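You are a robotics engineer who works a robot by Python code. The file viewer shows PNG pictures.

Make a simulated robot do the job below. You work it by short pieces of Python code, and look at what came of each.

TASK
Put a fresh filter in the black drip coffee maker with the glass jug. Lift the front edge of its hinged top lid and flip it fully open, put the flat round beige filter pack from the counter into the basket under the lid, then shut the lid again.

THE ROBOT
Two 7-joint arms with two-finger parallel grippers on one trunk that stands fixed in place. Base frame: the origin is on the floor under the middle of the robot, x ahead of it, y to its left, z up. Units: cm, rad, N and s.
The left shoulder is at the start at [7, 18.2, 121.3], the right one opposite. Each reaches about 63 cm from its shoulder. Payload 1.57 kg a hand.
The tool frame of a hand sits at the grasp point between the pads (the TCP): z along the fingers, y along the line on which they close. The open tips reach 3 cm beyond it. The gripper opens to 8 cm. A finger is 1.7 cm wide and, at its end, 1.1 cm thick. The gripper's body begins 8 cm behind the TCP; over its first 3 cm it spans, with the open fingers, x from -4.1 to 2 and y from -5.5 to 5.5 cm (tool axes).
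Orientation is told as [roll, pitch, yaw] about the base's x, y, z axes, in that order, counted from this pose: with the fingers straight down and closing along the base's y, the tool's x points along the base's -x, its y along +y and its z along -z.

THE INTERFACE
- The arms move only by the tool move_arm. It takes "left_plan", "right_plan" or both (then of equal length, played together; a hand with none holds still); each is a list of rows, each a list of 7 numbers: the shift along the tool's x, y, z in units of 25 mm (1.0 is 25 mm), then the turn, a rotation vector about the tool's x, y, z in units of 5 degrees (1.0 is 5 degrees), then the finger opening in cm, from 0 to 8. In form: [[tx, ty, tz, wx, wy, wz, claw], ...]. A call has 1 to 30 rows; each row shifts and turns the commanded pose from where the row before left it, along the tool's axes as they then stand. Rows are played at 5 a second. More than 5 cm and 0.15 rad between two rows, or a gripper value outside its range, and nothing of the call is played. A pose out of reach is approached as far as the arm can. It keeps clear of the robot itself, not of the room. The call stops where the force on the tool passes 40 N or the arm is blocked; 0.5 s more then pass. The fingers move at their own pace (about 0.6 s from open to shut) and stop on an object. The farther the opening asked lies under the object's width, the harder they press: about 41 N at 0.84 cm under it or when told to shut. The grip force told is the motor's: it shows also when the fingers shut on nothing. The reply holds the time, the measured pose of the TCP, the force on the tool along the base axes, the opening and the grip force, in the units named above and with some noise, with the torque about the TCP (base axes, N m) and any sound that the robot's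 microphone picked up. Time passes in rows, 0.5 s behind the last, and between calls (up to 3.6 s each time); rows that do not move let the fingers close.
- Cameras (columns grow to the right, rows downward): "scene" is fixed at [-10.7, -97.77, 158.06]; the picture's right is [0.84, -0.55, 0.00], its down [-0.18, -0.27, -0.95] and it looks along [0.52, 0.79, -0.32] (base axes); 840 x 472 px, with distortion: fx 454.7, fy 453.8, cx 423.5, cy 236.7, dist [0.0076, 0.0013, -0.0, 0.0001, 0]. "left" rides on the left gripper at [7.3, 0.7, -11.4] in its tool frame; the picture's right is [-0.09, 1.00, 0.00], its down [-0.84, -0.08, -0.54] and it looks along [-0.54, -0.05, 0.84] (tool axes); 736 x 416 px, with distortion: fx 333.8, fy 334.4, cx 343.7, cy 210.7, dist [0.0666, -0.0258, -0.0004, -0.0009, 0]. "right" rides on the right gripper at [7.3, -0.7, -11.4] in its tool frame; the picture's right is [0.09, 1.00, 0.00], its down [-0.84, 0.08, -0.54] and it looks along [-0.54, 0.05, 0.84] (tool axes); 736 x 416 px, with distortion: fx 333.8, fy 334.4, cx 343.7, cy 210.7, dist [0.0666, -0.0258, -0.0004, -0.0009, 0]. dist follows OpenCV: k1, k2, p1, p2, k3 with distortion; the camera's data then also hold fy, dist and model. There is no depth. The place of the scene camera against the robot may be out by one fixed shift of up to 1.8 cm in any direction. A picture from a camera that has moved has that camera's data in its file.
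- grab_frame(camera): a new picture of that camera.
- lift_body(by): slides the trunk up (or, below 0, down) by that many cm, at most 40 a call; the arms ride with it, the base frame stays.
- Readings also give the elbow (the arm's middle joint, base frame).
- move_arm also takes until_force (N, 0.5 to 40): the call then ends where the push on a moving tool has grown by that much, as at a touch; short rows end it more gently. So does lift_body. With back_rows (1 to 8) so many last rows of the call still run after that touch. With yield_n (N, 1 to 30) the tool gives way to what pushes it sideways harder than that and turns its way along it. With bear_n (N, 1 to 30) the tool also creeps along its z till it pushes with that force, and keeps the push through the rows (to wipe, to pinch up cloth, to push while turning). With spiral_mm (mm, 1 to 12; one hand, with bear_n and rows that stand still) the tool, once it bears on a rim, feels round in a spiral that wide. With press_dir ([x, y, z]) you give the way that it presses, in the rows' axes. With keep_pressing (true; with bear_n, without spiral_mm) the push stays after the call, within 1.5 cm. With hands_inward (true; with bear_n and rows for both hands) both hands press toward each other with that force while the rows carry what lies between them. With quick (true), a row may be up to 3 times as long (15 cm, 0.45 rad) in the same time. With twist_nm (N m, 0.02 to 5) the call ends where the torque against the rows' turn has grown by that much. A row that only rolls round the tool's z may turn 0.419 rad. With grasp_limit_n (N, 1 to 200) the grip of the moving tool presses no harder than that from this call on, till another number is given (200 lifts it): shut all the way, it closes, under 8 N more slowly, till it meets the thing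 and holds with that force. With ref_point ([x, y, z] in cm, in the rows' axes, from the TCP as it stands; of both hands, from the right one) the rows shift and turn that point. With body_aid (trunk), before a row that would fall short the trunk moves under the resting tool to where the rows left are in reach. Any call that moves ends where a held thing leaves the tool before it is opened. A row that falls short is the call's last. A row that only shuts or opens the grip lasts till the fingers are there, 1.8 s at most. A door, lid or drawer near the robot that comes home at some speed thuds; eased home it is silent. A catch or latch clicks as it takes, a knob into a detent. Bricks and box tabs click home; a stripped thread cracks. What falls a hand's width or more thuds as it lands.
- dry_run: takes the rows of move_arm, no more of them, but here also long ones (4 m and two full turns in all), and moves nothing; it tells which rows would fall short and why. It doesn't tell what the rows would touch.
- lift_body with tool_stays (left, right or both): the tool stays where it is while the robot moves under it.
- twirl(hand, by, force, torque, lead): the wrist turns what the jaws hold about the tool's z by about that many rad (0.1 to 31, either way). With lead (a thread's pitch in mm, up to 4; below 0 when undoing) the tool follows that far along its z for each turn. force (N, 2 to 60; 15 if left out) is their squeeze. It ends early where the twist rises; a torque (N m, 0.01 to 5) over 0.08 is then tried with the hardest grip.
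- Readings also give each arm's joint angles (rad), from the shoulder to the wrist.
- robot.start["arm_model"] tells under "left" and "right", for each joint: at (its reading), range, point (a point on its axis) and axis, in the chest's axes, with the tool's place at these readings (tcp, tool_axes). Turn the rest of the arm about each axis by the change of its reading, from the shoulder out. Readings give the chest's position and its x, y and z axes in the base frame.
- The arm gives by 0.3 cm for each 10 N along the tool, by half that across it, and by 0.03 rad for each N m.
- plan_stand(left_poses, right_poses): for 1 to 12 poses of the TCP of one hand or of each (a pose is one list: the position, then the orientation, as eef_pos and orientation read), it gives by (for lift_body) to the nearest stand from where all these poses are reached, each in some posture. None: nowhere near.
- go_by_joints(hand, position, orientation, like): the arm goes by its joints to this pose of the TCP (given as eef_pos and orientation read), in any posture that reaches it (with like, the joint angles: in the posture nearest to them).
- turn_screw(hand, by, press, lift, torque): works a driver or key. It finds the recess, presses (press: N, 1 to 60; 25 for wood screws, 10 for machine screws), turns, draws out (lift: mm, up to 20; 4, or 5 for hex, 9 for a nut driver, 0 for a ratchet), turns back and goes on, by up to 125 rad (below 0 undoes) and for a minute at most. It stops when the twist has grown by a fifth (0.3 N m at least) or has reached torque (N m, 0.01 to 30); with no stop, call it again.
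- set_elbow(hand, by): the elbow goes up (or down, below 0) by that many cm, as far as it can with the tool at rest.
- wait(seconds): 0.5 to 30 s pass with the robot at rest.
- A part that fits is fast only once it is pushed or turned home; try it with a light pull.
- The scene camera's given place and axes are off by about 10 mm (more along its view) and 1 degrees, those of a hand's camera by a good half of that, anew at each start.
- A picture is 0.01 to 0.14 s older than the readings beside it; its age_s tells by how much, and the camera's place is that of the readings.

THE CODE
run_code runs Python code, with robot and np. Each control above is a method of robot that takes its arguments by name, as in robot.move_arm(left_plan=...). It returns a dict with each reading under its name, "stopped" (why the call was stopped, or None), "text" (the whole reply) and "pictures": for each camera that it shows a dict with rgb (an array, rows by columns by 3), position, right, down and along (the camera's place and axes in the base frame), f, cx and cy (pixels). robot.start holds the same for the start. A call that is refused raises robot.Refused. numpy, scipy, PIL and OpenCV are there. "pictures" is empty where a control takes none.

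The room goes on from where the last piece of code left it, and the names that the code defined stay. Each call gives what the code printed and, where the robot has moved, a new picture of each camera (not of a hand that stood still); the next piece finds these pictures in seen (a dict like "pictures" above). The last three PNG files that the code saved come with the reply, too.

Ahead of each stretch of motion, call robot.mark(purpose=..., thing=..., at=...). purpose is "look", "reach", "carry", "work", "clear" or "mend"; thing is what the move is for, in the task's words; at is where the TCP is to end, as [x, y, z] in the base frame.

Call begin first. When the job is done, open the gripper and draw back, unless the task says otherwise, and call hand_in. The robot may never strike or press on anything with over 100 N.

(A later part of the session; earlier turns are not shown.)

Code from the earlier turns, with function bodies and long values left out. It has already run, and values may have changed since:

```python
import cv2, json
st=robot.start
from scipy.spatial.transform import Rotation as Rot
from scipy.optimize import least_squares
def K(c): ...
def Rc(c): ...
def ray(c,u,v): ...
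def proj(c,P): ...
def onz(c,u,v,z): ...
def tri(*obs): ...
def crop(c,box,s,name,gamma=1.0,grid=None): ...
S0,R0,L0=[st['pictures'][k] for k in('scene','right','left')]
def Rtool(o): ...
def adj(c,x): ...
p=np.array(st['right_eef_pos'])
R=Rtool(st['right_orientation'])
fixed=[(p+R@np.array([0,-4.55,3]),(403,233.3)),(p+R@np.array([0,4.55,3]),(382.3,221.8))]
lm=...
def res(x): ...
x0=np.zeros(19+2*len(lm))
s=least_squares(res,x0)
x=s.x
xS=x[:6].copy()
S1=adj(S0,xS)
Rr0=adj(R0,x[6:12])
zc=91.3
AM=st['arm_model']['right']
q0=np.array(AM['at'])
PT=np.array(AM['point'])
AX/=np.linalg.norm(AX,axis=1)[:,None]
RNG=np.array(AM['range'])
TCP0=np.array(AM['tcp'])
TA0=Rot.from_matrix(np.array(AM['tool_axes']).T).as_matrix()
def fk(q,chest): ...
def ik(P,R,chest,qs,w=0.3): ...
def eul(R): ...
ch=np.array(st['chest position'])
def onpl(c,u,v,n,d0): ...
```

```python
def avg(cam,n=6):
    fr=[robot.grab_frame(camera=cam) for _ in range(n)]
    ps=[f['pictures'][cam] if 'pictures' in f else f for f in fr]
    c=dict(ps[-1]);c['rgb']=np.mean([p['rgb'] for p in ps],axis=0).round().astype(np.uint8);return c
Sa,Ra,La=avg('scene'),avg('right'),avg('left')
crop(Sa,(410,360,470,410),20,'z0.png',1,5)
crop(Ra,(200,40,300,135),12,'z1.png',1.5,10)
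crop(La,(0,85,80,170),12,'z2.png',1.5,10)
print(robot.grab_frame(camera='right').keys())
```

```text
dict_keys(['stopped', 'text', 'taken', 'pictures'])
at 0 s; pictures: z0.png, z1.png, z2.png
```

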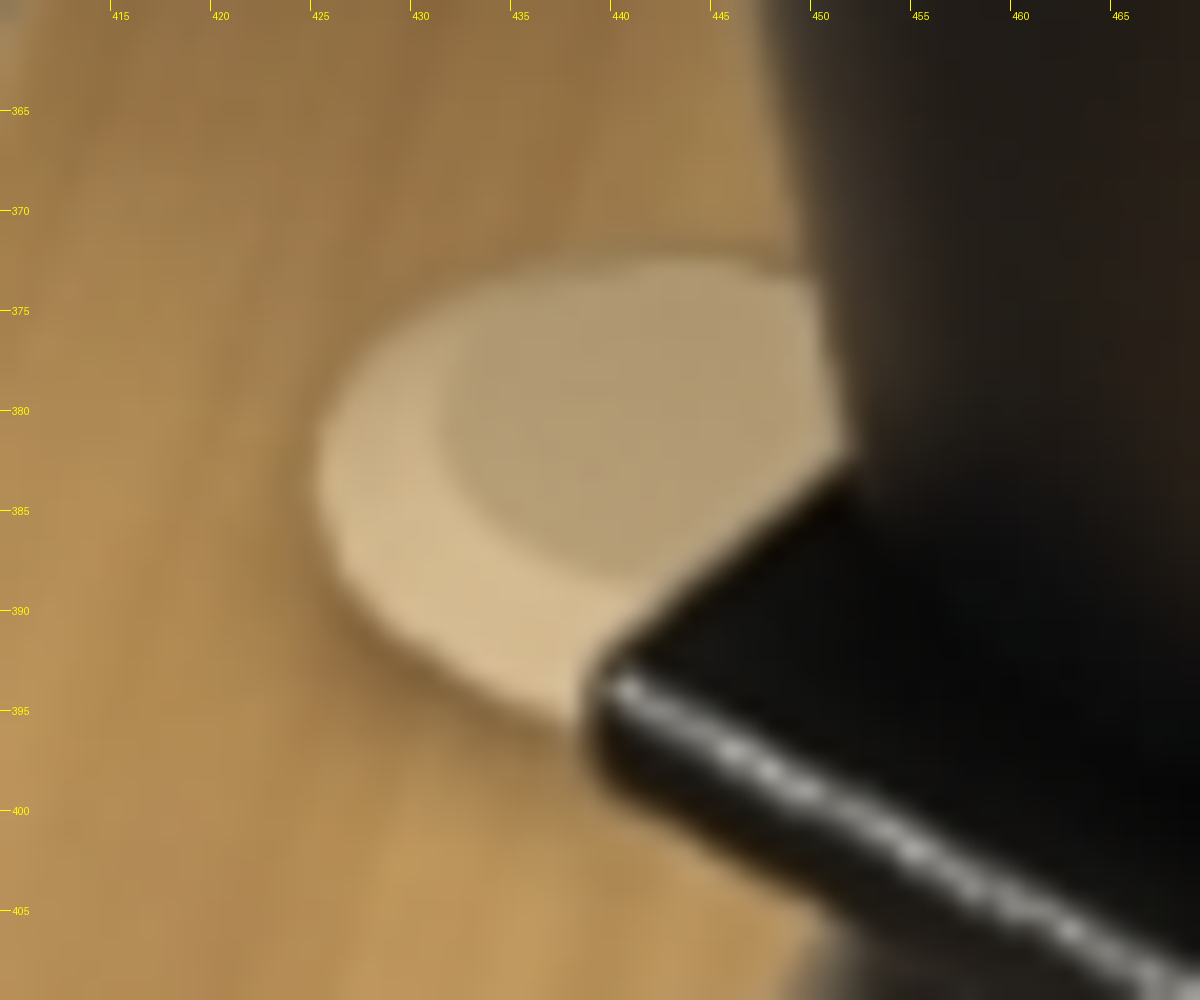

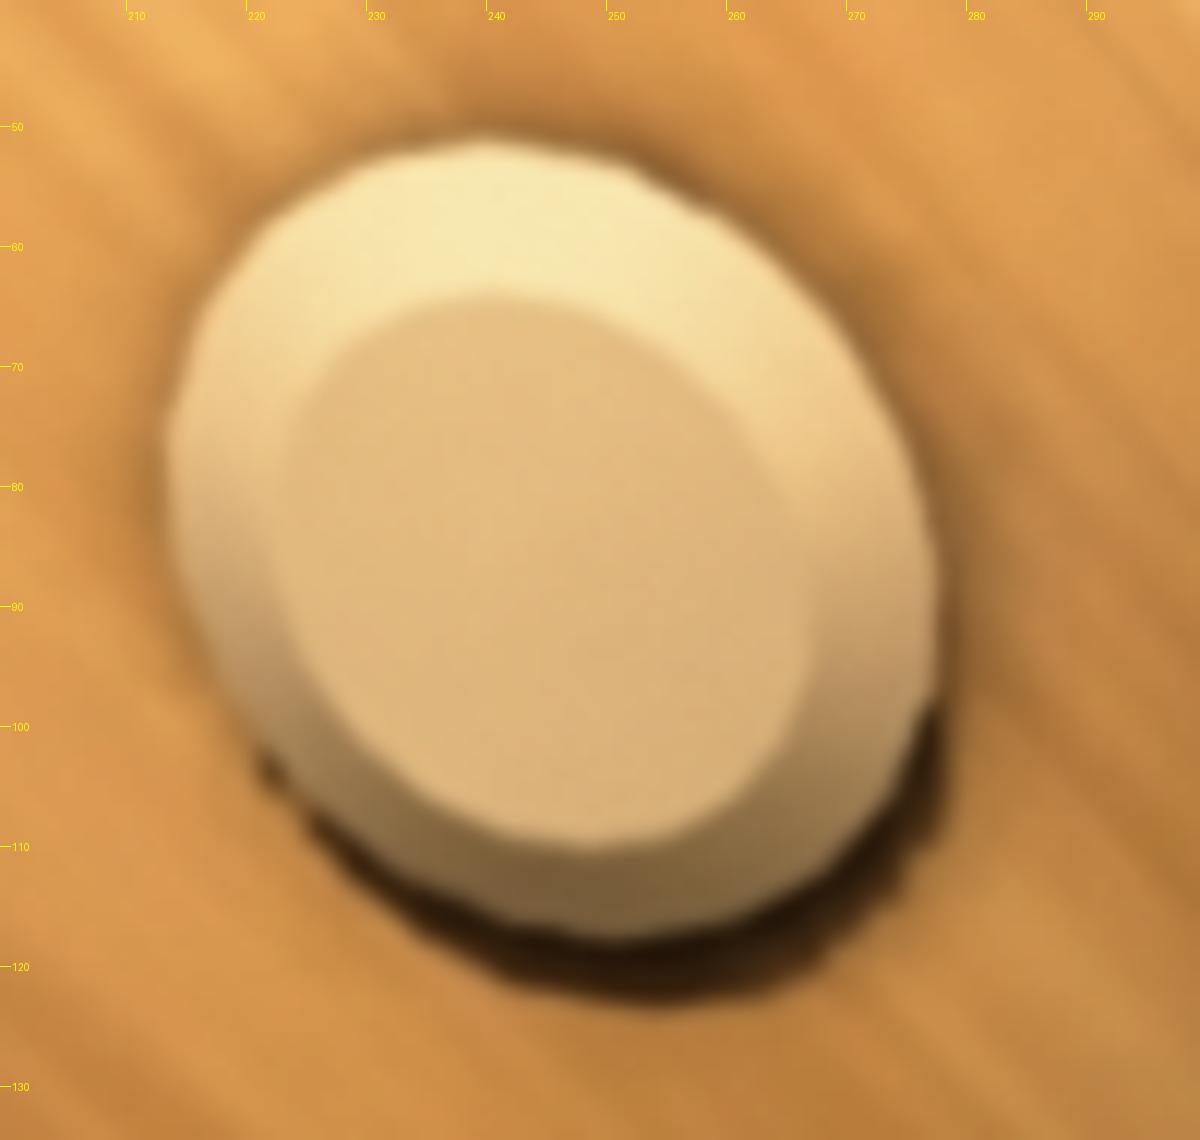

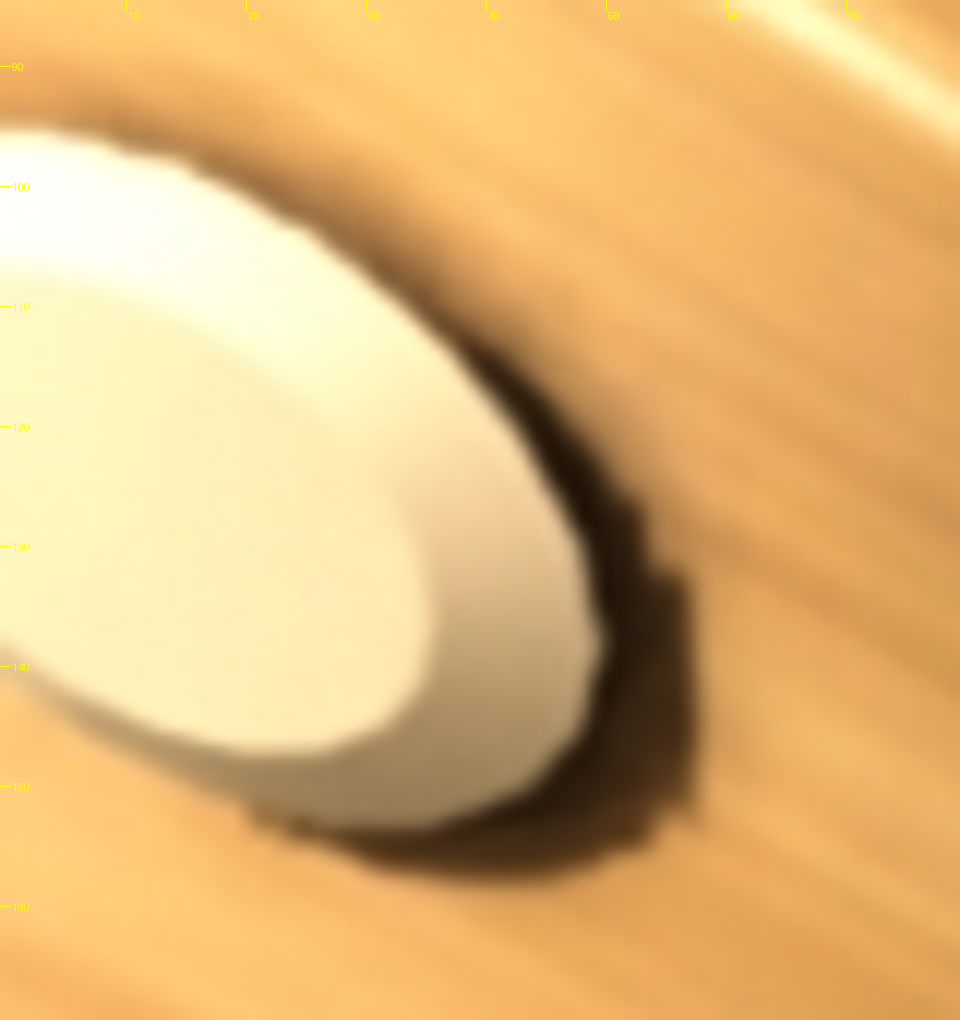

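```python
def zp(box,s,pts): return [(box[0]+x/s-.5,box[1]+y/s-.5) for x,y in pts]
Ro=zp((200,40),12,[(485,141),(625,166),(740,228),(845,335),(915,470),(938,580),(930,710),(890,805),(815,878),(730,920),(620,937),(510,920),(400,880),(315,815),(235,715),(185,580),(166,440),(200,322),(270,222),(370,165)])
Ri=zp((200,40),12,[(500,290),(620,320),(740,410),(810,550),(812,690),(745,800),(600,850),(470,820),(340,725),(275,570),(295,420),(380,322)])
Lo=zp((0,85),12,[(30,130),(180,162),(320,240),(450,338),(540,455),(585,555),(603,640),(585,735),(520,797),(420,828),(300,820),(170,785),(60,720)])
Li=zp((0,85),12,[(30,268),(180,310),(310,390),(405,505),(436,620),(400,715),(290,755),(150,725),(30,665)])
So=zp((410,360),20,[(317,480),(342,575),(400,640),(490,695),(570,725),(335,410),(390,338),(470,290)])
Si=zp((410,360),20,[(440,420),(470,500),(540,560),(620,582),(460,340),(690,257)])
def circ_res(cam,uvs,c,z,r):
    return [ (np.linalg.norm(onz(cam,*uv,z)[:2]-c)-r) for uv in uvs]
def res2(y):
    x=y[:len(x0)];c=y[-6:-4];zo,zi,ro,ri=y[-4:]
    S=adj(S0,x[:6]);Rr=adj(R0,x[6:12]);Ll=adj(L0,x[12:18]);r=list(res(x))
    for cam,a,b,sg in((Rr,Ro,Ri,.07),(Ll,Lo,Li,.1),(S,So,Si,.2)):
        r+=list(np.array(circ_res(cam,a,c,zo,ro))/sg)+list(np.array(circ_res(cam,b,c,zi,ri))/sg)
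    return np.array(r)
s=least_squares(res2,np.r_[x,38.9,-30.7,92.2,93,4.3,3]);y=s.x
print(y[-6:],y[18],y[:3],np.degrees(y[3:6]),y[6:9],np.degrees(y[9:12]),np.abs(s.fun).max())
J=s.jac;print(np.sqrt(np.diag(np.linalg.inv(J.T@J)))[-6:])
xS=y[:6].copy();S1=adj(S0,xS);Rr0=adj(R0,y[6:12])
crop(Sa,(420,285,570,400),9,'z0.png',0.5,10)
```

```text
[ 39.09 -30.73  92.39  93.13   4.34   3.03] 91.5394322130304 [-0.57 -1.14 -1.2 ] [-0.38  0.22 -0.08] [ 0.2   0.06 -0.17] [ 0.4  -0.23  0.14] 1.271401577773142
[0.28 0.31 0.4  0.4  0.04 0.03]
at 0 s; pictures: z0.png
```

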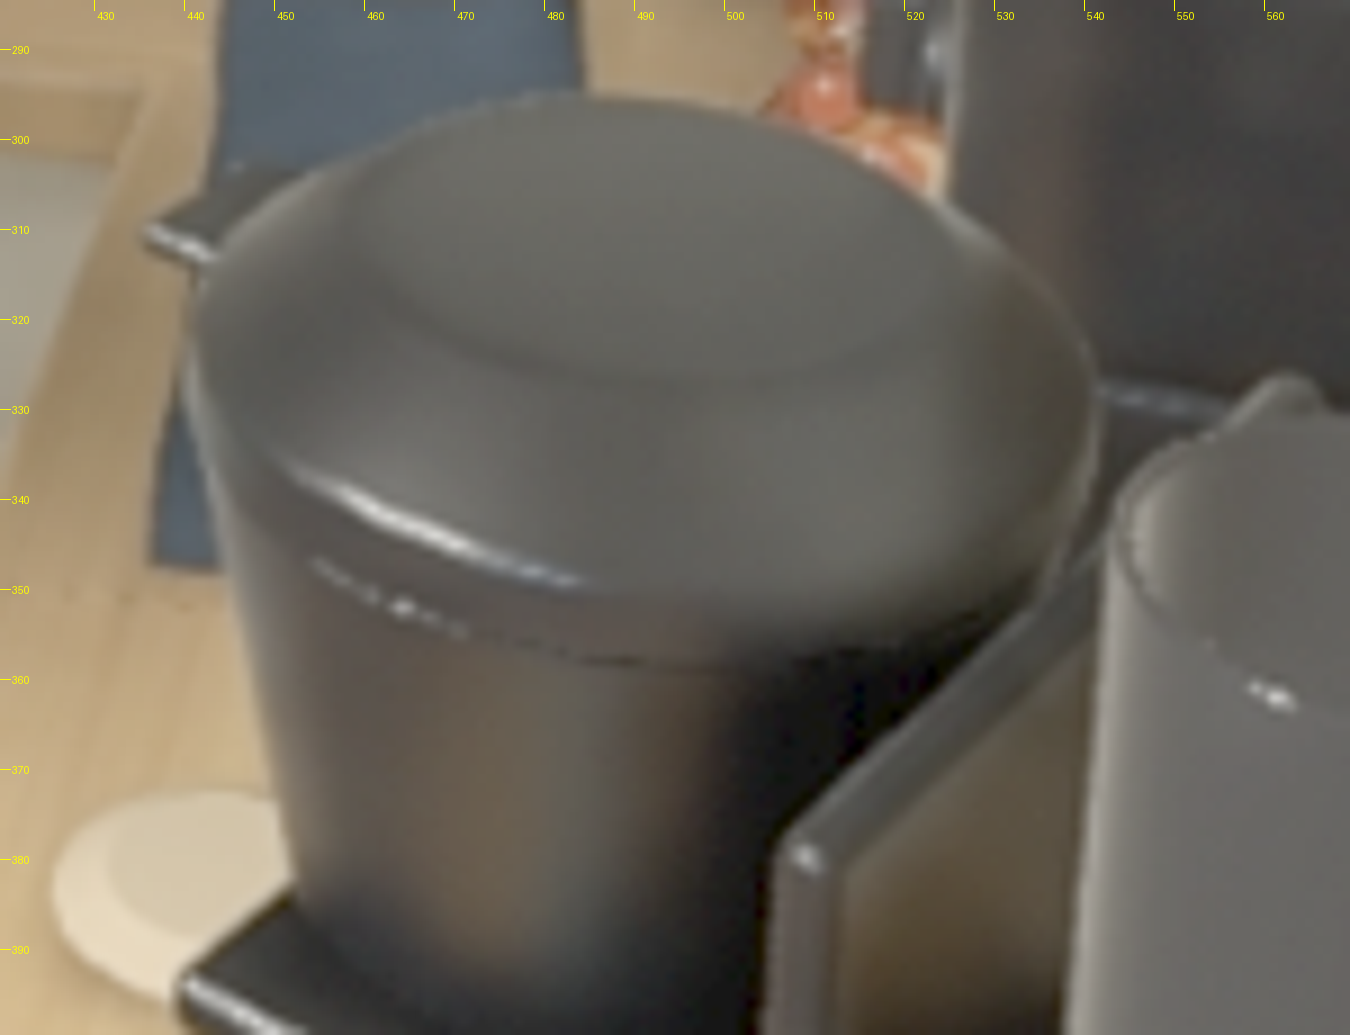

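```python
box=(420,285)
top=zp(box,9,[(560,92),(700,106),(830,145),(930,200),(965,265),(900,338),(780,372),(660,378),(520,350),(410,295),(350,225),(380,150),(450,110)])
seam=zp(box,9,[(320,566),(402,607),(465,632),(610,660),(720,666),(860,655),(960,635)])
sil=zp(box,9,[(190,330),(1101,420),(215,262),(280,200),(1075,325),(1000,240)])
for zt in (123.5,124.5,125.5):
    def r(v):
        c=v[:2];return np.r_[circ_res(S1,top,c,zt,v[2]),circ_res(S1,seam,c,v[3],v[4]),circ_res(S1,sil,c,v[5],v[4])]
    s=least_squares(r,[30,-54,4.7,121.5,7,122.5]);print(zt,s.x,np.abs(s.fun).max(),'s',s.x[:2]@[.956,.292],'tab',onz(S1,435.5,310,s.x[5]-.3))
def Raz(az,phi):
    # fingers point toward azimuth az (deg), pitched phi below the horizontal; camera on the lower side
    a,p=np.radians(az),np.radians(phi);h=np.array([np.cos(a),np.sin(a),0]);z=h*np.cos(p)-np.array([0,0,1])*np.sin(p)
    y=np.array([-np.sin(a),np.cos(a),0]);return np.column_stack([np.cross(y,z),y,z])
print(Raz(0,90))
fv=np.array([np.cos(np.radians(107)),np.sin(np.radians(107)),0]);sv=np.array([fv[1],-fv[0],0]);up=np.array([0,0,1.])
C=np.array([29.8,-54.5,122.3]);H=C-7.2*fv
def arc(th,rho=15.3): t=np.radians(th);return H+rho*(np.cos(t)*fv+np.sin(t)*up)
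for chz in (121.3,130.3):
  q=q0.copy();chx=np.array([.37,0,chz])
  for th,phi,back in((0,60,8),(0,50,6),(0,50,0),(20,45,0),(45,40,0),(75,33,0),(105,28,0),(105,20,8)):
    R=Raz(-73,phi);P=arc(th)-R[:,2]*(2.4+back)
    for _ in range(4): q,e=ik(P,R,chx,q,0.1)
    pp=fk(q,chx)[2];print(chz,th,phi,P,round(e,2),q,'elb',pp[3],'wr',pp[5])
```

```text
123.5 [ 31.04 -53.19   4.98 120.02   7.65 121.35] 0.31766904133799034 s 14.147407260173521 tab [ 26.44 -44.94 121.05]
124.5 [ 29.78 -54.56   4.83 121.13   7.42 122.42] 0.3081477100083134 s 12.534712520934411 tab [ 25.32 -46.54 122.12]
125.5 [ 28.51 -55.93   4.68 122.23   7.19 123.48] 0.29862615781971513 s 10.922017548623922 tab [ 24.2  -48.15 123.18]
[[-1. -0.  0.]
 [ 0.  1.  0.]
 [-0.  0. -1.]]
121.3 0 60 [ 25.91 -41.78 131.31] 4.83 [ 2.95  0.73 -2.55  1.01 -1.44  1.99 -2.13] elb [ 12.19 -31.86 137.71] wr [ 28.02 -33.69 150.26]
121.3 0 50 [ 25.85 -41.59 128.73] 5.86 [ 2.95  0.83 -2.51  1.4  -1.56  1.99 -1.82] elb [ 11.89 -33.39 136.4 ] wr [ 29.66 -29.66 145.43]
121.3 0 50 [ 26.98 -45.28 124.14] 4.22 [ 2.95  1.14 -2.44  1.61 -1.81  1.99 -1.81] elb [ 10.79 -37.42 131.23] wr [ 28.34 -33.28 140.5 ]
121.3 20 45 [ 27.21 -46.01 129.23] 4.11 [ 2.95  1.01 -2.38  1.41 -1.86  1.99 -1.98] elb [ 11.17 -35.87 133.66] wr [ 27.78 -33.32 145.01]
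121.3 45 40 [ 28.2  -49.28 134.66] 1.53 [ 2.95  1.   -2.21  1.24 -2.06  1.99 -2.24] elb [ 10.98 -35.54 134.18] wr [ 25.03 -34.77 148.79]
121.3 75 33 [ 30.16 -55.67 138.39] 0.0 [ 2.9   0.93 -2.25  0.94 -2.16  1.71 -2.45] elb [ 11.84 -34.7  134.97] wr [ 25.02 -38.84 149.82]
121.3 105 28 [ 32.44 -63.15 138.21] 0.6 [ 2.56  0.78 -2.11  0.21 -2.13  1.23 -2.76] elb [ 17.27 -32.12 134.88] wr [ 26.66 -45.   147.43]
121.3 105 20 [ 30.21 -55.83 140.64] 0.0 [ 2.91  1.08 -2.12  1.24 -2.44  1.71 -2.39] elb [ 11.   -36.58 132.64] wr [ 24.44 -36.97 147.82]
130.3 0 60 [ 25.91 -41.78 131.31] 4.81 [ 2.95  1.07 -2.5   1.63 -1.56  1.99 -1.68] elb [ 11.09 -36.73 141.36] wr [ 29.17 -31.8  149.14]
130.3 0 50 [ 25.85 -41.59 128.73] 4.7 [ 2.95  1.15 -2.55  1.99 -1.7   1.99 -1.4 ] elb [ 10.86 -37.59 139.87] wr [ 27.95 -27.48 144.  ]
130.3 0 50 [ 26.98 -45.28 124.14] 3.41 [ 2.95  1.47 -2.55  1.98 -2.02  1.99 -1.63] elb [  9.58 -39.79 133.32] wr [ 27.28 -32.73 140.28]
130.3 20 45 [ 27.21 -46.01 129.23] 3.92 [ 2.95  1.32 -2.49  1.87 -2.    1.99 -1.69] elb [ 10.15 -38.99 136.61] wr [ 27.78 -32.32 144.12]
130.3 45 40 [ 28.2  -49.28 134.66] 2.55 [ 2.95  1.33 -2.3   1.7  -2.17  1.99 -2.  ] elb [  9.87 -39.02 136.67] wr [ 25.93 -35.16 148.44]
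130.3 75 33 [ 30.16 -55.67 138.39] 0.0 [ 2.95  1.35 -2.24  1.52 -2.36  1.83 -2.24] elb [  9.73 -39.09 136.49] wr [ 25.02 -38.84 149.82]
130.3 105 28 [ 32.44 -63.15 138.21] 0.0 [ 2.78  1.27 -2.28  1.1  -2.37  1.41 -2.34] elb [ 11.26 -38.58 137.3 ] wr [ 27.03 -45.42 148.07]
130.3 105 20 [ 30.21 -55.83 140.64] 0.0 [ 2.94  1.44 -2.21  1.71 -2.59  1.8  -2.23] elb [  9.35 -39.61 134.54] wr [ 24.44 -36.97 147.82]
at 0 s; pictures: none, as the robot has not moved
```

```python
import time
AXs=[np.array([[0,-a[2],a[1]],[a[2],0,-a[0]],[-a[1],a[0],0]]) for a in AX]
def fkj(q,chest):
    R=np.eye(3);t=np.zeros(3);pts=np.zeros((7,3));axs=np.zeros((7,3))
    for i in range(7):
        pts[i]=R@PT[i]+t;axs[i]=R@AX[i];d=q[i]-q0[i]
        Ri=np.eye(3)+np.sin(d)*AXs[i]+(1-np.cos(d))*AXs[i]@AXs[i]
        t=R@(PT[i]-Ri@PT[i])+t;R=R@Ri
    p=R@TCP0+t
    J=np.vstack([np.cross(axs,p-pts).T,20*axs.T])
    return p+chest,R@TA0,pts+chest,J
def ikf(P,R,chest,qs,n=60,m=0.03):
    q=np.clip(qs,RNG[:,0]+m,RNG[:,1]-m)
    for it in range(n):
        p,Rr,_,J=fkj(q,chest);e=np.r_[P-p,20*cv2.Rodrigues(R@Rr.T)[0][:,0]]
        if np.linalg.norm(e)<0.02:break
        W=np.ones(7)
        for k in range(3):
            Jw=J*W;dq=W*(Jw.T@np.linalg.solve(Jw@Jw.T+1.0*np.eye(6),e))
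            bad=((q>=RNG[:,1]-m-1e-6)&(dq>0))|((q<=RNG[:,0]+m+1e-6)&(dq<0))
            if not bad.any():break
            W[bad]=0
        dq*=min(1,0.4/max(np.abs(dq).max(),1e-9));q=np.clip(q+dq,RNG[:,0]+m,RNG[:,1]-m)
    return q,np.linalg.norm(e)
rng=np.random.default_rng(0)
def sols(P,R,chz,n=24):
    out=[]
    for _ in range(n):
        q,e=ikf(P,R,np.array([.37,0,chz]),rng.uniform(RNG[:,0],RNG[:,1]),40)
        if e<0.1: out.append((np.minimum(q-RNG[:,0],RNG[:,1]-q).min(),q))
    return sorted(out,key=lambda a:-a[0])
t=time.time()
for chz in (105,113,121.3,130.3):
  for phi in (-15,0,15,30,45,60,75):
    R=Raz(-73,phi);P=arc(0)-R[:,2]*2.4
    o=sols(P,R,chz)
    print(chz,phi,len(o),*( (round(o[0][0],2),o[0][1],fkj(o[0][1],np.array([.37,0,chz]))[2][3]) if o else ()))
print(time.time()-t)
```

```text
105 -15 7 0.09 [ 1.08  0.21  0.32  2.42 -0.82 -1.4  -0.41] [ 26.88 -23.34  96.98]
105 0 11 0.3 [ 1.4   0.21  0.2   2.22 -1.03 -1.68 -0.5 ] [ 28.47 -23.09 103.66]
105 15 9 0.24 [1.7  0.11 0.23 1.91 1.88 1.76 2.61] [ 28.3  -21.12 109.93]
105 30 9 0.08 [1.95 0.16 0.23 1.51 1.79 1.92 2.71] [ 26.25 -22.26 114.95]
105 45 12 0.13 [ 2.3   0.1   0.56  0.96 -1.67 -1.87 -0.22] [ 21.92 -21.55 120.86]
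105 60 0
105 75 0
113 -15 0
113 0 0
113 15 11 0.24 [1.36 0.04 0.35 2.28 1.94 1.7  2.56] [ 28.87 -19.74 110.54]
113 30 10 0.22 [ 1.65  0.02  0.42  1.96 -1.4  -1.79 -0.59] [ 28.7  -19.59 116.71]
113 45 14 0.15 [ 0.28  2.41  0.19  1.58 -1.47  1.76 -1.94] [  4.66 -32.45 129.51]
113 60 10 0.31 [ 2.38  0.    1.13  1.09 -2.13 -1.7  -0.2 ] [ 21.51 -20.31 129.43]
113 75 0
121.3 -15 0
121.3 0 0
121.3 15 0
121.3 30 11 0.21 [ 1.28 -0.01  0.52  2.3  -1.24 -1.78 -0.58] [ 28.6  -19.06 116.91]
121.3 45 15 0.3 [ 0.44  2.26 -0.05  1.99 -1.59  1.66 -1.66] [  3.17 -35.08 134.76]
121.3 60 13 0.26 [1.91 0.01 0.88 1.62 1.41 1.75 2.64] [ 27.21 -20.03 129.93]
121.3 75 12 0.38 [ 2.39  0.1   1.44  1.15 -2.3  -1.62 -0.15] [ 21.54 -22.65 137.23]
130.3 -15 9 0.19 [-0.45  0.68  0.06  2.33 -1.2  -1.64  1.35] [  1.89 -32.1  114.14]
130.3 0 0
130.3 15 0
130.3 30 0
130.3 45 7 0.24 [ 1.28 -0.14  0.85  2.27 -1.25 -1.66 -0.61] [ 28.49 -16.81 125.54]
130.3 60 13 0.31 [ 1.66 -0.09  1.06  1.96  1.59  1.58  2.53] [ 28.83 -18.1  133.46]
130.3 75 14 0.43 [ 2.07  0.03  1.4   1.58 -1.98 -1.46 -0.41] [ 25.98 -21.04 141.14]
18.460386514663696
at 0 s; pictures: none, as the robot has not moved
```

```python
seeds=[q0.copy(),np.array([2.9,1.1,-2.4,1.3,-1.8,1.8,-2.0]),np.array([2.2,1.0,-1.8,1.2,-1.6,1.6,-2.2]),np.array([1.5,1.2,-1.0,1.5,-1.6,1.6,-2.2])]
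def fam(P,R,chz,m=0.03):
    best=None
    for sd in seeds:
        q,e=ikf(P,R,np.array([.37,0,chz]),sd,40,m)
        if e<0.1 and q[5]>0 and q[2]<0.3: return q
    return None
for chz in (130.3,125):
  print('chest',chz)
  phis=list(range(100,-1,-10));print('    ',' '.join('%3d'%p for p in phis))
  for th in (0,10,20,30,45,60,75,90,105):
    row=[]
    for phi in phis:
        R=Raz(-73,phi);q=fam(arc(th)-R[:,2]*2.4,R,chz);row.append('  .' if q is None else '  X')
    print('%4d'%th,' '.join(row))
```

```text
chest 130.3
     100  90  80  70  60  50  40  30  20  10   0
   0   .   .   X   X   X   X   X   .   .   .   .
  10   .   .   .   .   X   X   X   X   .   .   .
  20   .   .   .   .   .   X   X   X   .   .   .
  30   .   .   .   .   .   .   X   X   X   .   .
  45   .   .   .   X   .   .   .   X   X   X   X
  60   .   .   .   .   X   X   .   .   X   X   X
  75   .   .   .   .   .   X   X   X   X   X   X
  90   .   .   .   .   .   .   X   X   X   X   X
 105   .   .   .   .   .   .   .   X   X   X   X
chest 125
     100  90  80  70  60  50  40  30  20  10   0
   0   .   .   .   .   .   X   X   X   .   .   .
  10   .   .   .   .   .   .   X   X   X   .   .
  20   .   .   .   .   .   .   .   X   X   .   .
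  30   .   .   .   .   .   .   .   .   X   X   .
  45   .   .   .   .   X   .   .   .   .   X   X
  60   .   .   .   .   .   X   X   .   .   X   X
  75   .   .   .   .   .   .   X   X   X   X   X
  90   .   .   .   .   .   .   .   X   X   X   X
 105   .   .   .   .   .   .   .   X   X   X   X
at 0 s; pictures: none, as the robot has not moved
```

```python
chx=np.array([.37,0,130.3])
for th,phi in((0,80),(0,70),(0,60),(0,50),(0,40),(10,40),(20,40),(30,30),(45,20),(60,20),(75,20),(105,20),(45,70),(60,50)):
    R=Raz(-73,phi);q=fam(arc(th)-R[:,2]*2.4,R,130.3);print(th,phi,q,fkj(q,chx)[2][3],fkj(q,chx)[2][5])
def rows_between(poses):
    rows=[]
    for (P0,R0_,g0),(P1,R1_,g1) in zip(poses[:-1],poses[1:]):
        rows.append([*map(float,R0_.T@(P1-P0)/2.5),*map(float,np.degrees(Rot.from_matrix(R0_.T@R1_).as_rotvec())/5),float(g1)])
    return rows
def lin(A,B,n):
    rv=Rot.from_matrix(A[1].T@B[1]).as_rotvec()
    return [(A[0]+(B[0]-A[0])*t,A[1]@Rot.from_rotvec(rv*t).as_matrix(),A[2]+(B[2]-A[2])*t) for t in np.linspace(0,1,n+1)]
A=(np.array(st['right_eef_pos']),Rtool(st['right_orientation']),8)
for phi in (70,50,40):
    R=Raz(-73,phi);B=(arc(0)-R[:,2]*8,R,6)
    print(phi,robot.dry_run(right_plan=rows_between(lin(A,B,14)))['text'])
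```

```text
0 80 [ 0.17  1.85  0.19  1.43 -1.5   1.9  -2.02] [  8.15 -39.06 137.02] [ 26.25 -42.88 145.34]
0 70 [ 0.51  1.73 -0.    1.71 -1.71  1.98 -1.87] [  7.34 -39.74 134.47] [ 25.08 -39.11 144.28]
0 60 [ 0.92  1.72 -0.41  1.96 -1.84  1.98 -1.75] [  6.42 -39.91 133.39] [ 24.   -35.58 142.55]
0 50 [ 1.17  1.74 -0.7   2.18 -1.98  1.98 -1.63] [  5.77 -39.97 132.74] [ 23.03 -32.39 140.22]
0 40 [ 1.19  1.76 -0.84  2.36 -2.15  1.98 -1.5 ] [  5.38 -39.95 132.6 ] [ 22.19 -29.63 137.34]
10 40 [ 0.86  1.8  -0.42  2.29 -2.06  1.98 -1.54] [  5.41 -39.68 134.43] [ 22.26 -29.85 140.  ]
20 40 [ 0.67  1.83 -0.16  2.19 -2.    1.98 -1.62] [  5.55 -39.39 135.78] [ 22.47 -30.5  142.58]
30 30 [ 0.67  1.85 -0.18  2.27 -2.16  1.98 -1.61] [  5.36 -39.31 136.04] [ 22.11 -29.34 141.65]
45 20 [ 0.82  1.78 -0.32  2.26 -2.43  1.98 -1.74] [  5.76 -39.7  134.48] [ 22.31 -30.03 141.12]
60 20 [ 1.67  1.6  -1.    2.05 -2.63  1.98 -2.08] [  8.3  -40.07 131.65] [ 23.2  -33.1  143.51]
75 20 [ 2.91  1.54 -2.22  1.83 -2.65  1.83 -2.19] [  8.95 -39.97 132.29] [ 24.32 -36.58 145.09]
105 20 [ 2.93  1.41 -2.42  1.34 -2.56  1.4  -2.22] [  9.78 -39.51 134.82] [ 26.64 -44.15 145.08]
45 70 [ 2.89  0.96 -2.52  0.82 -1.57  1.94 -2.39] [ 12.22 -35.29 143.09] [ 26.41 -43.39 155.1 ]
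60 50 [ 2.92  1.19 -2.23  1.27 -2.06  1.96 -2.26] [ 10.57 -37.76 139.63] [ 25.28 -39.69 153.47]
70 right hand would fall short: row 6, 7, 8, 9, 11 (row 6: joint 1, 6 at its end (1 is at the shoulder); short by 0.4 cm and 0.017 rad; another posture of the arm reaches the last pose; with body_aid the robot looks for a place from which the rows are in reach)
50 right hand would fall short: row 6, 7, 8, 9, 10, 11, 12, 14 (row 6: joint 1, 6 at its end (1 is at the shoulder); short by 0.4 cm and 0.017 rad; another posture of the arm reaches the last pose; with body_aid the robot looks for a place from which the rows are in reach)
40 right hand would fall short: row 7, 8, 9, 10, 11, 12, 13 (row 7: joint 1, 6 at its end (1 is at the shoulder); short by 1.8 cm and 0.105 rad; another posture of the arm reaches the last pose; with body_aid the robot looks for a place from which the rows are in reach)
at 0 s; pictures: scene
```

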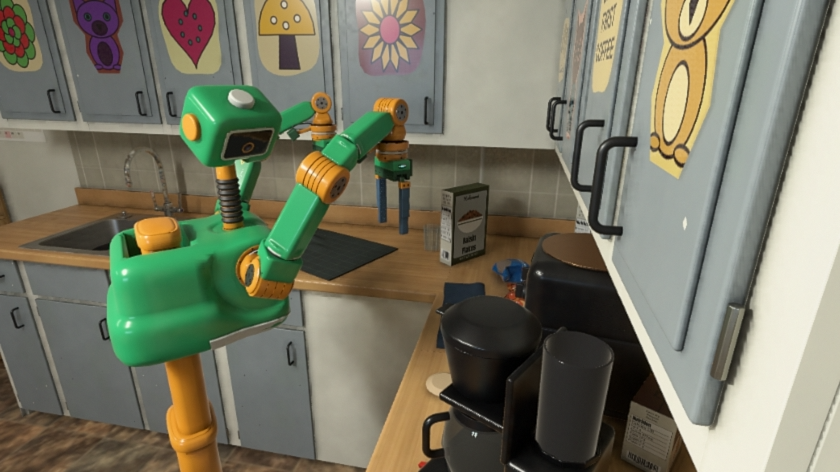

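```python
def marg(q): return np.minimum(q-RNG[:,0],RNG[:,1]-q).min()
def best_post(P,R,chz,seedl,steps=40):
    chest=np.array([.37,0,chz]);best=None
    for sd in seedl:
        q,e=ikf(P,R,chest,np.array(sd,float),40,0.0)
        if e>0.1: continue
        for sg in (1,-1):
            qq=q.copy();nprev=None
            for k in range(steps):
                if best is None or marg(qq)>best[0]: best=(marg(qq),qq.copy())
                J=fkj(qq,chest)[3];n=np.linalg.svd(J)[2][-1]
                n=n*sg if nprev is None else n*np.sign(n@nprev)
                nprev=n;qn=qq+0.08*n
                if marg(qn)<0:break
                qq,e=ikf(P,R,chest,qn,5,0.0)
                if e>0.1 or (qq[1]-1.57)*(q[1]-1.57)<0:break
        break
    return best
SB=[[0.3,2.2,0,1.7,-1.5,1.7,-1.8],[-0.4,2.2,0.3,1.0,-1.8,1.3,-2.2],[-0.8,2.3,0.6,1.8,-1.0,0.8,-2.0]]
for chz in (121.3,130.3):
  phis=list(range(80,-1,-10));print('chest',chz,'\n    ',' '.join('%4d'%p for p in phis))
  for th in (0,15,30,45,60,75,90,105):
    row=[]
    for phi in phis:
        R=Raz(-73,phi);b=best_post(arc(th)-R[:,2]*2.4,R,chz,SB,25);row.append('   .' if b is None else '%4.2f'%b[0])
    print('%4d'%th,' '.join(row))
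PK=np.array([39.09,-30.73,92.3])
for chz in (105,110,115,121.3):
  for az in (-20,-45,-70):
    R=Raz(az,70);h=np.array([np.cos(np.radians(az)),np.sin(np.radians(az)),0]);P=PK+h*2.8-R[:,2]*2.5
    print(chz,az,best_post(P,R,chz,SB))
```

```text
chest 121.3 
       80   70   60   50   40   30   20   10    0
   0 0.19 0.26 0.30 0.31 0.31 0.21 0.05    .    .
  15 0.00 0.16 0.21 0.25 0.28 0.28 0.18 0.03    .
  30    .    . 0.15 0.22 0.24 0.28 0.28 0.19 0.06
  45    .    .    . 0.18 0.24 0.28 0.31 0.32 0.23
  60    .    .    .    . 0.24 0.31 0.36 0.39 0.36
  75    .    .    .    . 0.10 0.36 0.42 0.47 0.37
  90    .    .    .    .    . 0.34 0.50 0.49 0.36
 105    .    .    .    .    .    . 0.47 0.49 0.38
chest 130.3 
       80   70   60   50   40   30   20   10    0
   0 0.41 0.43 0.44 0.34 0.15 0.01    .    .    .
  15 0.32 0.36 0.37 0.39 0.27 0.09    .    .    .
  30 0.23 0.30 0.35 0.35 0.37 0.25 0.09    .    .
  45    . 0.23 0.31 0.34 0.37 0.37 0.26 0.12 0.05
  60    .    . 0.28 0.34 0.38 0.41 0.42 0.31 0.22
  75    .    .    . 0.36 0.43 0.47 0.50 0.42 0.23
  90    .    .    .    . 0.47 0.55 0.56 0.41 0.23
 105    .    .    .    .    . 0.61 0.57 0.42 0.22
105 -20 (np.float64(0.4942512658338021), array([-0.66,  2.06,  0.8 ,  1.74, -1.45,  1.35, -2.27]))
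105 -45 (np.float64(0.4113035530745961), array([-0.71,  2.15,  0.82,  1.7 , -1.48,  1.45, -1.8 ]))
105 -70 (np.float64(0.32071382619000754), array([-0.83,  2.23,  0.93,  1.6 , -1.49,  1.61, -1.39]))
110 -20 (np.float64(0.4794615464290958), array([-0.67,  2.07,  0.6 ,  1.81, -1.51,  1.14, -2.19]))
110 -45 (np.float64(0.39804572283629014), array([-0.75,  2.16,  0.66,  1.78, -1.54,  1.26, -1.71]))
110 -70 (np.float64(0.302990460989669), array([-0.85,  2.25,  0.73,  1.68, -1.5 ,  1.4 , -1.3 ]))
115 -20 (np.float64(0.4059906698779614), array([-0.75,  2.15,  0.42,  1.83, -1.57,  0.89, -2.1 ]))
115 -45 (np.float64(0.3270481058157585), array([-0.82,  2.23,  0.49,  1.8 , -1.6 ,  1.03, -1.6 ]))
115 -70 (np.float64(0.23672814637621276), array([-0.92,  2.31,  0.57,  1.7 , -1.53,  1.18, -1.22]))
121.3 -20 (np.float64(0.22255392544865404), array([-0.93,  2.33,  0.24,  1.78, -1.67,  0.55, -1.9 ]))
121.3 -45 (np.float64(0.16318558288071516), array([-0.99,  2.39,  0.31,  1.75, -1.67,  0.72, -1.43]))
121.3 -70 (np.float64(0.08822385348783324), array([-1.06,  2.45,  0.4 ,  1.64, -1.54,  0.89, -1.1 ]))
at 0 s; pictures: none, as the robot has not moved
```

```python
ch=np.array(st['chest position']);qs=np.array(st['right_joint angles'])
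for phi,off in((45,(5,4)),(45,(4,4)),(50,(4,4)),(40,(5,3))):
    R=Raz(-73,phi);P=arc(0)-R[:,2]*2.4+fv*off[0]+up*off[1]
    b=best_post(P,R,121.3,SB);print(phi,off,P,b)
    if phi==45 and off==(5,4):
        Ppre,Rpre,qpre=P,R,b[1]
        for t in np.linspace(0,1,11):
            p,Rr,pts,_=fkj(qs+(b[1]-qs)*t,ch);print('  ',round(t,1),'tip',p+3*Rr[:,2],'z',Rr[:,2],'elb',pts[3],'wr',pts[5])
print(robot.dry_run(right_plan=rows_between(lin(A,(Ppre,Rpre,6.5),16)))['text'])
```

```text
45 (5, 4) [ 25.47 -40.35 128.  ] (np.float64(0.1764027263492871), array([ 0.38,  2.35,  0.22,  1.97, -1.42,  1.83, -1.62]))
   0.0 tip [ 33.5  -18.21 126.82] z [ 0.01  0.   -1.  ] elb [ 16.7 -23.3 140.4] wr [ 33.35 -18.21 150.81]
   0.1 tip [ 33.66 -17.4  121.84] z [-0.15  0.16 -0.97] elb [ 19.8  -27.17 136.82] wr [ 37.31 -21.33 145.22]
   0.2 tip [ 33.32 -17.41 118.15] z [-0.24  0.32 -0.92] elb [ 21.16 -30.84 132.46] wr [ 39.05 -25.12 140.14]
   0.3 tip [ 32.91 -18.62 115.38] z [-0.24  0.46 -0.85] elb [ 20.58 -34.14 128.06] wr [ 38.76 -29.68 135.85]
   0.4 tip [ 32.43 -21.24 113.15] z [-0.17  0.56 -0.81] elb [ 18.14 -36.89 124.44] wr [ 36.54 -34.57 132.67]
   0.5 tip [ 31.51 -25.26 111.44] z [-0.05  0.57 -0.82] elb [ 14.33 -38.88 122.33] wr [ 32.62 -38.96 131.11]
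   0.6 tip [ 29.86 -30.34 110.66] z [ 0.09  0.48 -0.87] elb [  9.91 -39.93 122.19] wr [ 27.76 -41.77 131.64]
   0.7 tip [ 27.55 -35.74 111.54] z [ 0.18  0.26 -0.95] elb [  5.83 -39.91 124.1 ] wr [ 23.24 -42.08 134.27]
   0.8 tip [ 25.33 -40.38 114.67] z [ 0.21 -0.04 -0.98] elb [  2.98 -38.77 127.69] wr [ 20.37 -39.38 138.12]
   0.9 tip [ 24.46 -42.98 119.89] z [ 0.19 -0.38 -0.9 ] elb [  2.03 -36.54 132.23] wr [ 19.82 -33.8  141.57]
   1.0 tip [ 26.09 -42.36 125.91] z [ 0.21 -0.68 -0.71] elb [  3.2  -33.33 136.72] wr [ 21.14 -26.14 142.88]
45 (4, 4) [ 25.77 -41.31 128.  ] (np.float64(0.189557268120089), array([ 0.38,  2.34,  0.2 ,  1.95, -1.45,  1.82, -1.66]))
50 (4, 4) [ 25.81 -41.45 128.14] (np.float64(0.19621019533626427), array([ 0.36,  2.37,  0.17,  1.83, -1.37,  1.8 , -1.74]))
40 (5, 3) [ 25.43 -40.21 126.84] (np.float64(0.19727876269477407), array([ 0.41,  2.34,  0.19,  2.13, -1.48,  1.81, -1.51]))
right hand would fall short: row 7, 8, 9, 10, 11, 12, 13, 14, 15 (row 7: joint 1, 6 at its end (1 is at the shoulder); short by 0.4 cm and 0.017 rad; another posture of the arm reaches the last pose; with body_aid the robot looks for a place from which the rows are in reach)
at 0 s; pictures: scene
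```

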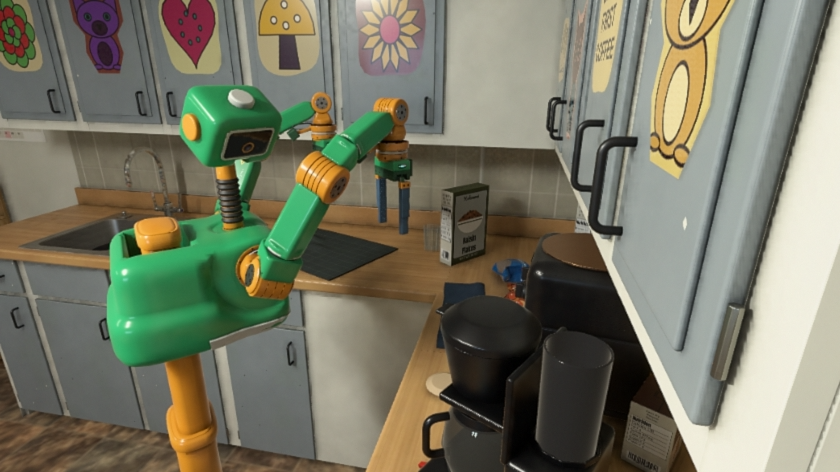

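```python
from scipy.interpolate import CubicSpline, PchipInterpolator
def spline(keys,n,ease=True,ts=None):
    # keys: rows of x,y,z,az,phi,grip ; returns n+1 poses on a smooth curve
    Kk=np.array(keys,float)
    if ts is None:
        d=np.linalg.norm(np.diff(Kk[:,:3],axis=0),axis=1)+np.linalg.norm(np.diff(Kk[:,3:5],axis=0),axis=1)*0.35
        ts=np.r_[0,np.cumsum(d)]/d.sum()
    cs=CubicSpline(ts,Kk[:,:5],bc_type='natural') if len(Kk)>2 else (lambda t:Kk[0,:5]+np.outer(t,Kk[1,:5]-Kk[0,:5]))
    u=np.linspace(0,1,n+1)
    if ease: u=0.55*u+0.45*(3*u**2-2*u**3)
    V=cs(u);g=np.interp(u,ts,Kk[:,5])
    return [(v[:3],Raz(v[3],v[4]),gg) for v,gg in zip(V,g)]
def dry(poses,first=None):
    if first is not None: poses=[first]+poses[1:]
    r=robot.dry_run(right_plan=rows_between(poses));return r['text']
k0=[*A[0],0,90,8];k1=[*Ppre,-73,45,6.5]
t=time.time()
for via in ([32,-30,124,-25,50],[32,-32,122,-30,50],[31,-35,124,-30,40],[30,-34,120,-35,50],[32,-33,126,-25,35],[30,-36,124,-45,45],[34,-32,122,-15,45],[32,-37,124,-20,50]):
    print(via,dry(spline([k0,via+[7],k1],18),A)[:170])
print(time.time()-t)
```

```text
[32, -30, 124, -25, 50] right hand would fall short: row 12, 13, 14, 15, 16, 17, 18 (row 12: joint 1, 6 at its end (1 is at the shoulder); short by 1.2 cm and 0.07 rad; another posture of the ar
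[32, -32, 122, -30, 50] right hand would fall short: row 12, 13, 14, 15, 16, 17, 18 (row 12: joint 1, 6 at its end (1 is at the shoulder); short by 0.7 cm and 0.035 rad; another posture of the a
[31, -35, 124, -30, 40] right hand would fall short: row 12, 13, 14, 15, 16, 17, 18 (row 12: joint 1, 6 at its end (1 is at the shoulder); short by 1.1 cm and 0.07 rad; another posture of the ar
[30, -34, 120, -35, 50] right hand would fall short: row 11, 12, 13, 14, 15, 16, 17, 18 (row 11: joint 1, 6 at its end (1 is at the shoulder); short by 0.5 cm and 0.017 rad; another posture of t
[32, -33, 126, -25, 35] right hand would fall short: row 12, 13, 14, 15, 16, 17, 18 (row 12: joint 1, 6 at its end (1 is at the shoulder); short by 0.6 cm and 0.035 rad; another posture of the a
[30, -36, 124, -45, 45] right hand would fall short: row 12, 13, 14, 15, 16, 17, 18 (row 12: joint 1, 6 at its end (1 is at the shoulder); short by 1.4 cm and 0.087 rad; another posture of the a
[34, -32, 122, -15, 45] right hand would fall short: row 13, 14, 15, 16, 17, 18 (row 13: joint 1, 6 at its end (1 is at the shoulder); short by 1.1 cm and 0.087 rad; another posture of the arm r
[32, -37, 124, -20, 50] right hand would fall short: row 12, 13, 14, 15, 16, 17, 18 (row 12: joint 1, 6 at its end (1 is at the shoulder); short by 0.7 cm and 0.07 rad; another posture of the ar
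3.950667381286621
at 0 s; pictures: scene
```

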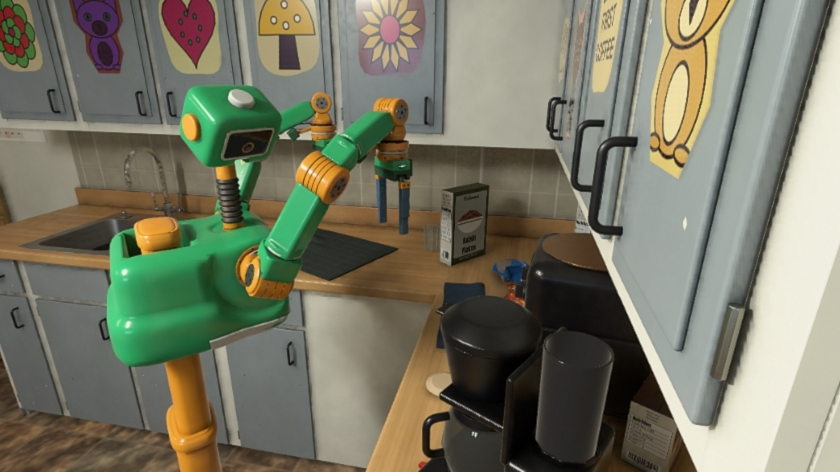

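```python
def machine_clear(p):
    # rough distance from the machine: lid/basket cylinder and jug with handle
    d=p-C;rh=np.hypot(d[0],d[1]);a=np.hypot(max(rh-9,0),max(p[2]-125,0))
    hp=C+fv*13;b=np.hypot(max(np.hypot(*(p-hp)[:2])-2,0),max(p[2]-110,0))
    return min(a,b)
cands=[]
for P in ([27,-37,122],[28,-35,120],[30,-35,120],[28,-37,124],[31,-35,123],[32,-36,126],[30,-37,126],[27,-38,126]):
  for az,phi in((-35,35),(-45,35),(-45,45),(-55,35),(-30,25),(-45,25),(-60,40)):
    P=np.array(P,float);R=Raz(az,phi)
    for sd in ([0.3,2.2,0,2.2,-1.5,1.5,-1.8],[0.8,1.9,-0.4,2.2,-1.6,1.6,-1.8]):
        q,e=ikf(P,R,ch,np.array(sd),40,0.08)
        if e>0.1 or q[1]<1.8: continue
        tr=[fkj(qs+(q-qs)*t,ch) for t in np.linspace(0,1,21)]
        zmin=min(a[0][2] for a in tr);cl=min(machine_clear(a[0]+3*a[1][:,2]) for a in tr)
        cands.append((round(P[2]-zmin,1),round(cl,1),P,az,phi,q))
for c in sorted(cands,key=lambda c:c[0])[:16]: print(*c)
```

```text
7.2 7.1 [ 27. -37. 122.] -45 45 [ 0.85  2.03 -0.04  2.37 -1.51  1.74 -1.83]
7.4 7.1 [ 27. -37. 122.] -45 45 [ 0.82  2.2  -0.11  2.37 -1.45  1.55 -1.84]
7.8 7.1 [ 30. -35. 120.] -45 45 [ 0.51  2.21  0.04  2.4  -1.53  1.46 -1.64]
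7.9 7.3 [ 30. -35. 120.] -45 45 [ 0.41  1.91  0.28  2.4  -1.62  1.78 -1.64]
8.2 6.1 [ 27. -38. 126.] -35 35 [ 1.13  2.18 -0.24  2.35 -1.5   1.5  -2.13]
8.2 6.1 [ 27. -38. 126.] -35 35 [ 1.14  2.17 -0.23  2.35 -1.5   1.52 -2.13]
8.9 7.0 [ 28. -37. 124.] -45 45 [ 0.65  1.99  0.19  2.26 -1.51  1.81 -1.85]
9.0 7.0 [ 28. -37. 124.] -45 45 [ 0.69  2.22  0.02  2.26 -1.42  1.56 -1.88]
9.5 7.7 [ 31. -35. 123.] -45 45 [ 0.43  2.26  0.17  2.25 -1.44  1.47 -1.73]
9.6 7.2 [ 30. -37. 126.] -35 35 [ 0.88  1.97 -0.    2.32 -1.62  1.64 -2.02]
9.7 4.5 [ 27. -37. 122.] -60 40 [ 0.5   2.34  0.08  2.42 -1.5   1.57 -1.43]
9.7 3.4 [ 30. -35. 120.] -60 40 [ 0.21  2.4   0.22  2.4  -1.54  1.5  -1.23]
9.7 6.1 [ 27. -38. 126.] -45 45 [ 0.7   2.03  0.18  2.17 -1.47  1.82 -1.96]
9.8 7.6 [ 31. -35. 123.] -45 45 [ 0.28  2.01  0.45  2.25 -1.56  1.76 -1.71]
9.8 5.8 [ 27. -38. 126.] -45 35 [ 0.89  2.08  0.01  2.37 -1.58  1.72 -1.87]
9.9 4.6 [ 27. -37. 122.] -60 40 [ 0.38  2.02  0.34  2.42 -1.6   1.93 -1.42]
at 0 s; pictures: none, as the robot has not moved
```

```python
def jpath(qa,qb,chest):
    tr=[fkj(qa+(qb-qa)*t,chest) for t in np.linspace(0,1,21)]
    Pp=np.array([a[0] for a in tr]);sink=min(Pp[0,2],Pp[-1,2])-Pp[:,2].min()
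    cl=min(machine_clear(a[0]+3*a[1][:,2]+s*4.5*a[1][:,1]) for a in tr for s in(-1,1))
    L=np.linalg.norm(np.diff(Pp,axis=0),axis=1).sum()
    return round(sink,1),round(cl,1),round(L,1),round(Pp[:,2].min(),1)
def sweepB(P,R,chest,sd,m=0.08):
    q,e=ikf(P,R,chest,np.array(sd,float),40,m);out=[]
    if e>0.1:return out
    for sg in(1,-1):
        qq=q.copy();nprev=None
        for k in range(25):
            out.append(qq.copy());n=np.linalg.svd(fkj(qq,chest)[3])[2][-1];n=n*sg if nprev is None else n*np.sign(n@nprev);nprev=n
            qn=qq+0.12*n
            if marg(qn)<m:break
            qq,e=ikf(P,R,chest,qn,5,0)
            if e>0.1:break
    return out
cands=[]
for P in ([26,-36,118],[28,-35,116],[25,-37,120],[24,-37,118],[26,-35,116],[24,-38,121],[22,-38,121]):
  for az,phi in((-45,45),(-45,55),(-55,50),(-60,55),(-35,45),(-73,55),(-73,65)):
    P=np.array(P,float);R=Raz(az,phi)
    for q in sweepB(P,R,ch,[0.8,2.1,-0.2,2.2,-1.6,1.6,-1.8])[::2]:
        if q[1]>1.85: cands.append((*jpath(qs,q,ch),P,az,phi,q))
ok=[c for c in cands if c[0]<4.3 and c[1]>5]
for c in sorted(ok,key=lambda c:-c[4][2])[:14]: print(*c)
print('two-stage')
for V,az,phi in(([30,-33,124],-25,50),([31,-34,122],-30,50),([31,-35,124],-25,40)):
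    for qa in sweepB(np.array(V,float),Raz(az,phi),ch,[2.8,1.0,-2.2,1.6,-1.5,1.8,-2.0],0.02)[::6]:
        o=sorted([(*jpath(qa,q,ch),q) for q in sweepB(Ppre,Rpre,ch,qpre)],key=lambda c:c[0])
        print(V,qa,*o[0])
```

```text
two-stage
[31, -34, 122] [ 2.94  1.45 -2.03  2.23 -1.58  1.96 -2.02] 5.6 1.8 28.2 116.4 [ 0.36  2.29  0.29  1.98 -1.45  1.9  -1.61]
[31, -35, 124] [ 2.94  1.57 -1.9   2.31 -1.68  1.95 -2.18] 5.9 1.7 27.2 118.1 [ 0.36  2.29  0.29  1.98 -1.45  1.9  -1.61]
[31, -35, 124] [ 2.43  1.57 -1.39  2.31 -1.68  1.95 -2.18] 4.2 2.1 22.7 119.8 [ 0.36  2.29  0.29  1.98 -1.45  1.9  -1.61]
[31, -35, 124] [ 1.92  1.57 -0.88  2.31 -1.68  1.95 -2.18] 2.6 2.2 18.2 121.4 [ 0.36  2.29  0.29  1.98 -1.45  1.9  -1.61]
[31, -35, 124] [ 1.41  1.58 -0.37  2.31 -1.68  1.95 -2.18] 1.2 2.3 13.8 122.8 [ 0.36  2.29  0.29  1.98 -1.45  1.9  -1.61]
[31, -35, 124] [ 1.01  1.74 -0.06  2.31 -1.61  1.77 -2.16] 0.2 2.5 10.4 123.8 [ 0.39  2.35  0.22  1.98 -1.42  1.83 -1.62]
at 0 s; pictures: none, as the robot has not moved
```

```python
ch9=ch+np.array([0,0,9.]);cands=[]
for f_,u_ in ((7,1),(7,3),(9,1),(9,3),(6,4),(8,5)):
  for az,phi in((-73,50),(-73,57),(-73,65),(-60,50)):
    R=Raz(az,phi);P=arc(0)-R[:,2]*2.4+fv*f_+up*u_
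    for q in sweepB(P,R,ch9,[0.8,2.1,-0.2,2.2,-1.6,1.6,-1.8])[::2]:
        if q[1]>1.85: cands.append((*jpath(qs,q,ch9),(f_,u_),P,az,phi,q))
ok=[c for c in cands if c[0]<4.5]
seenk=set()
for c in sorted(ok,key=lambda c:-c[1]):
    k=(c[4],c[6],c[7])
    if k not in seenk: seenk.add(k);print(*c)
```

```text
at 0 s; pictures: none, as the robot has not moved
```

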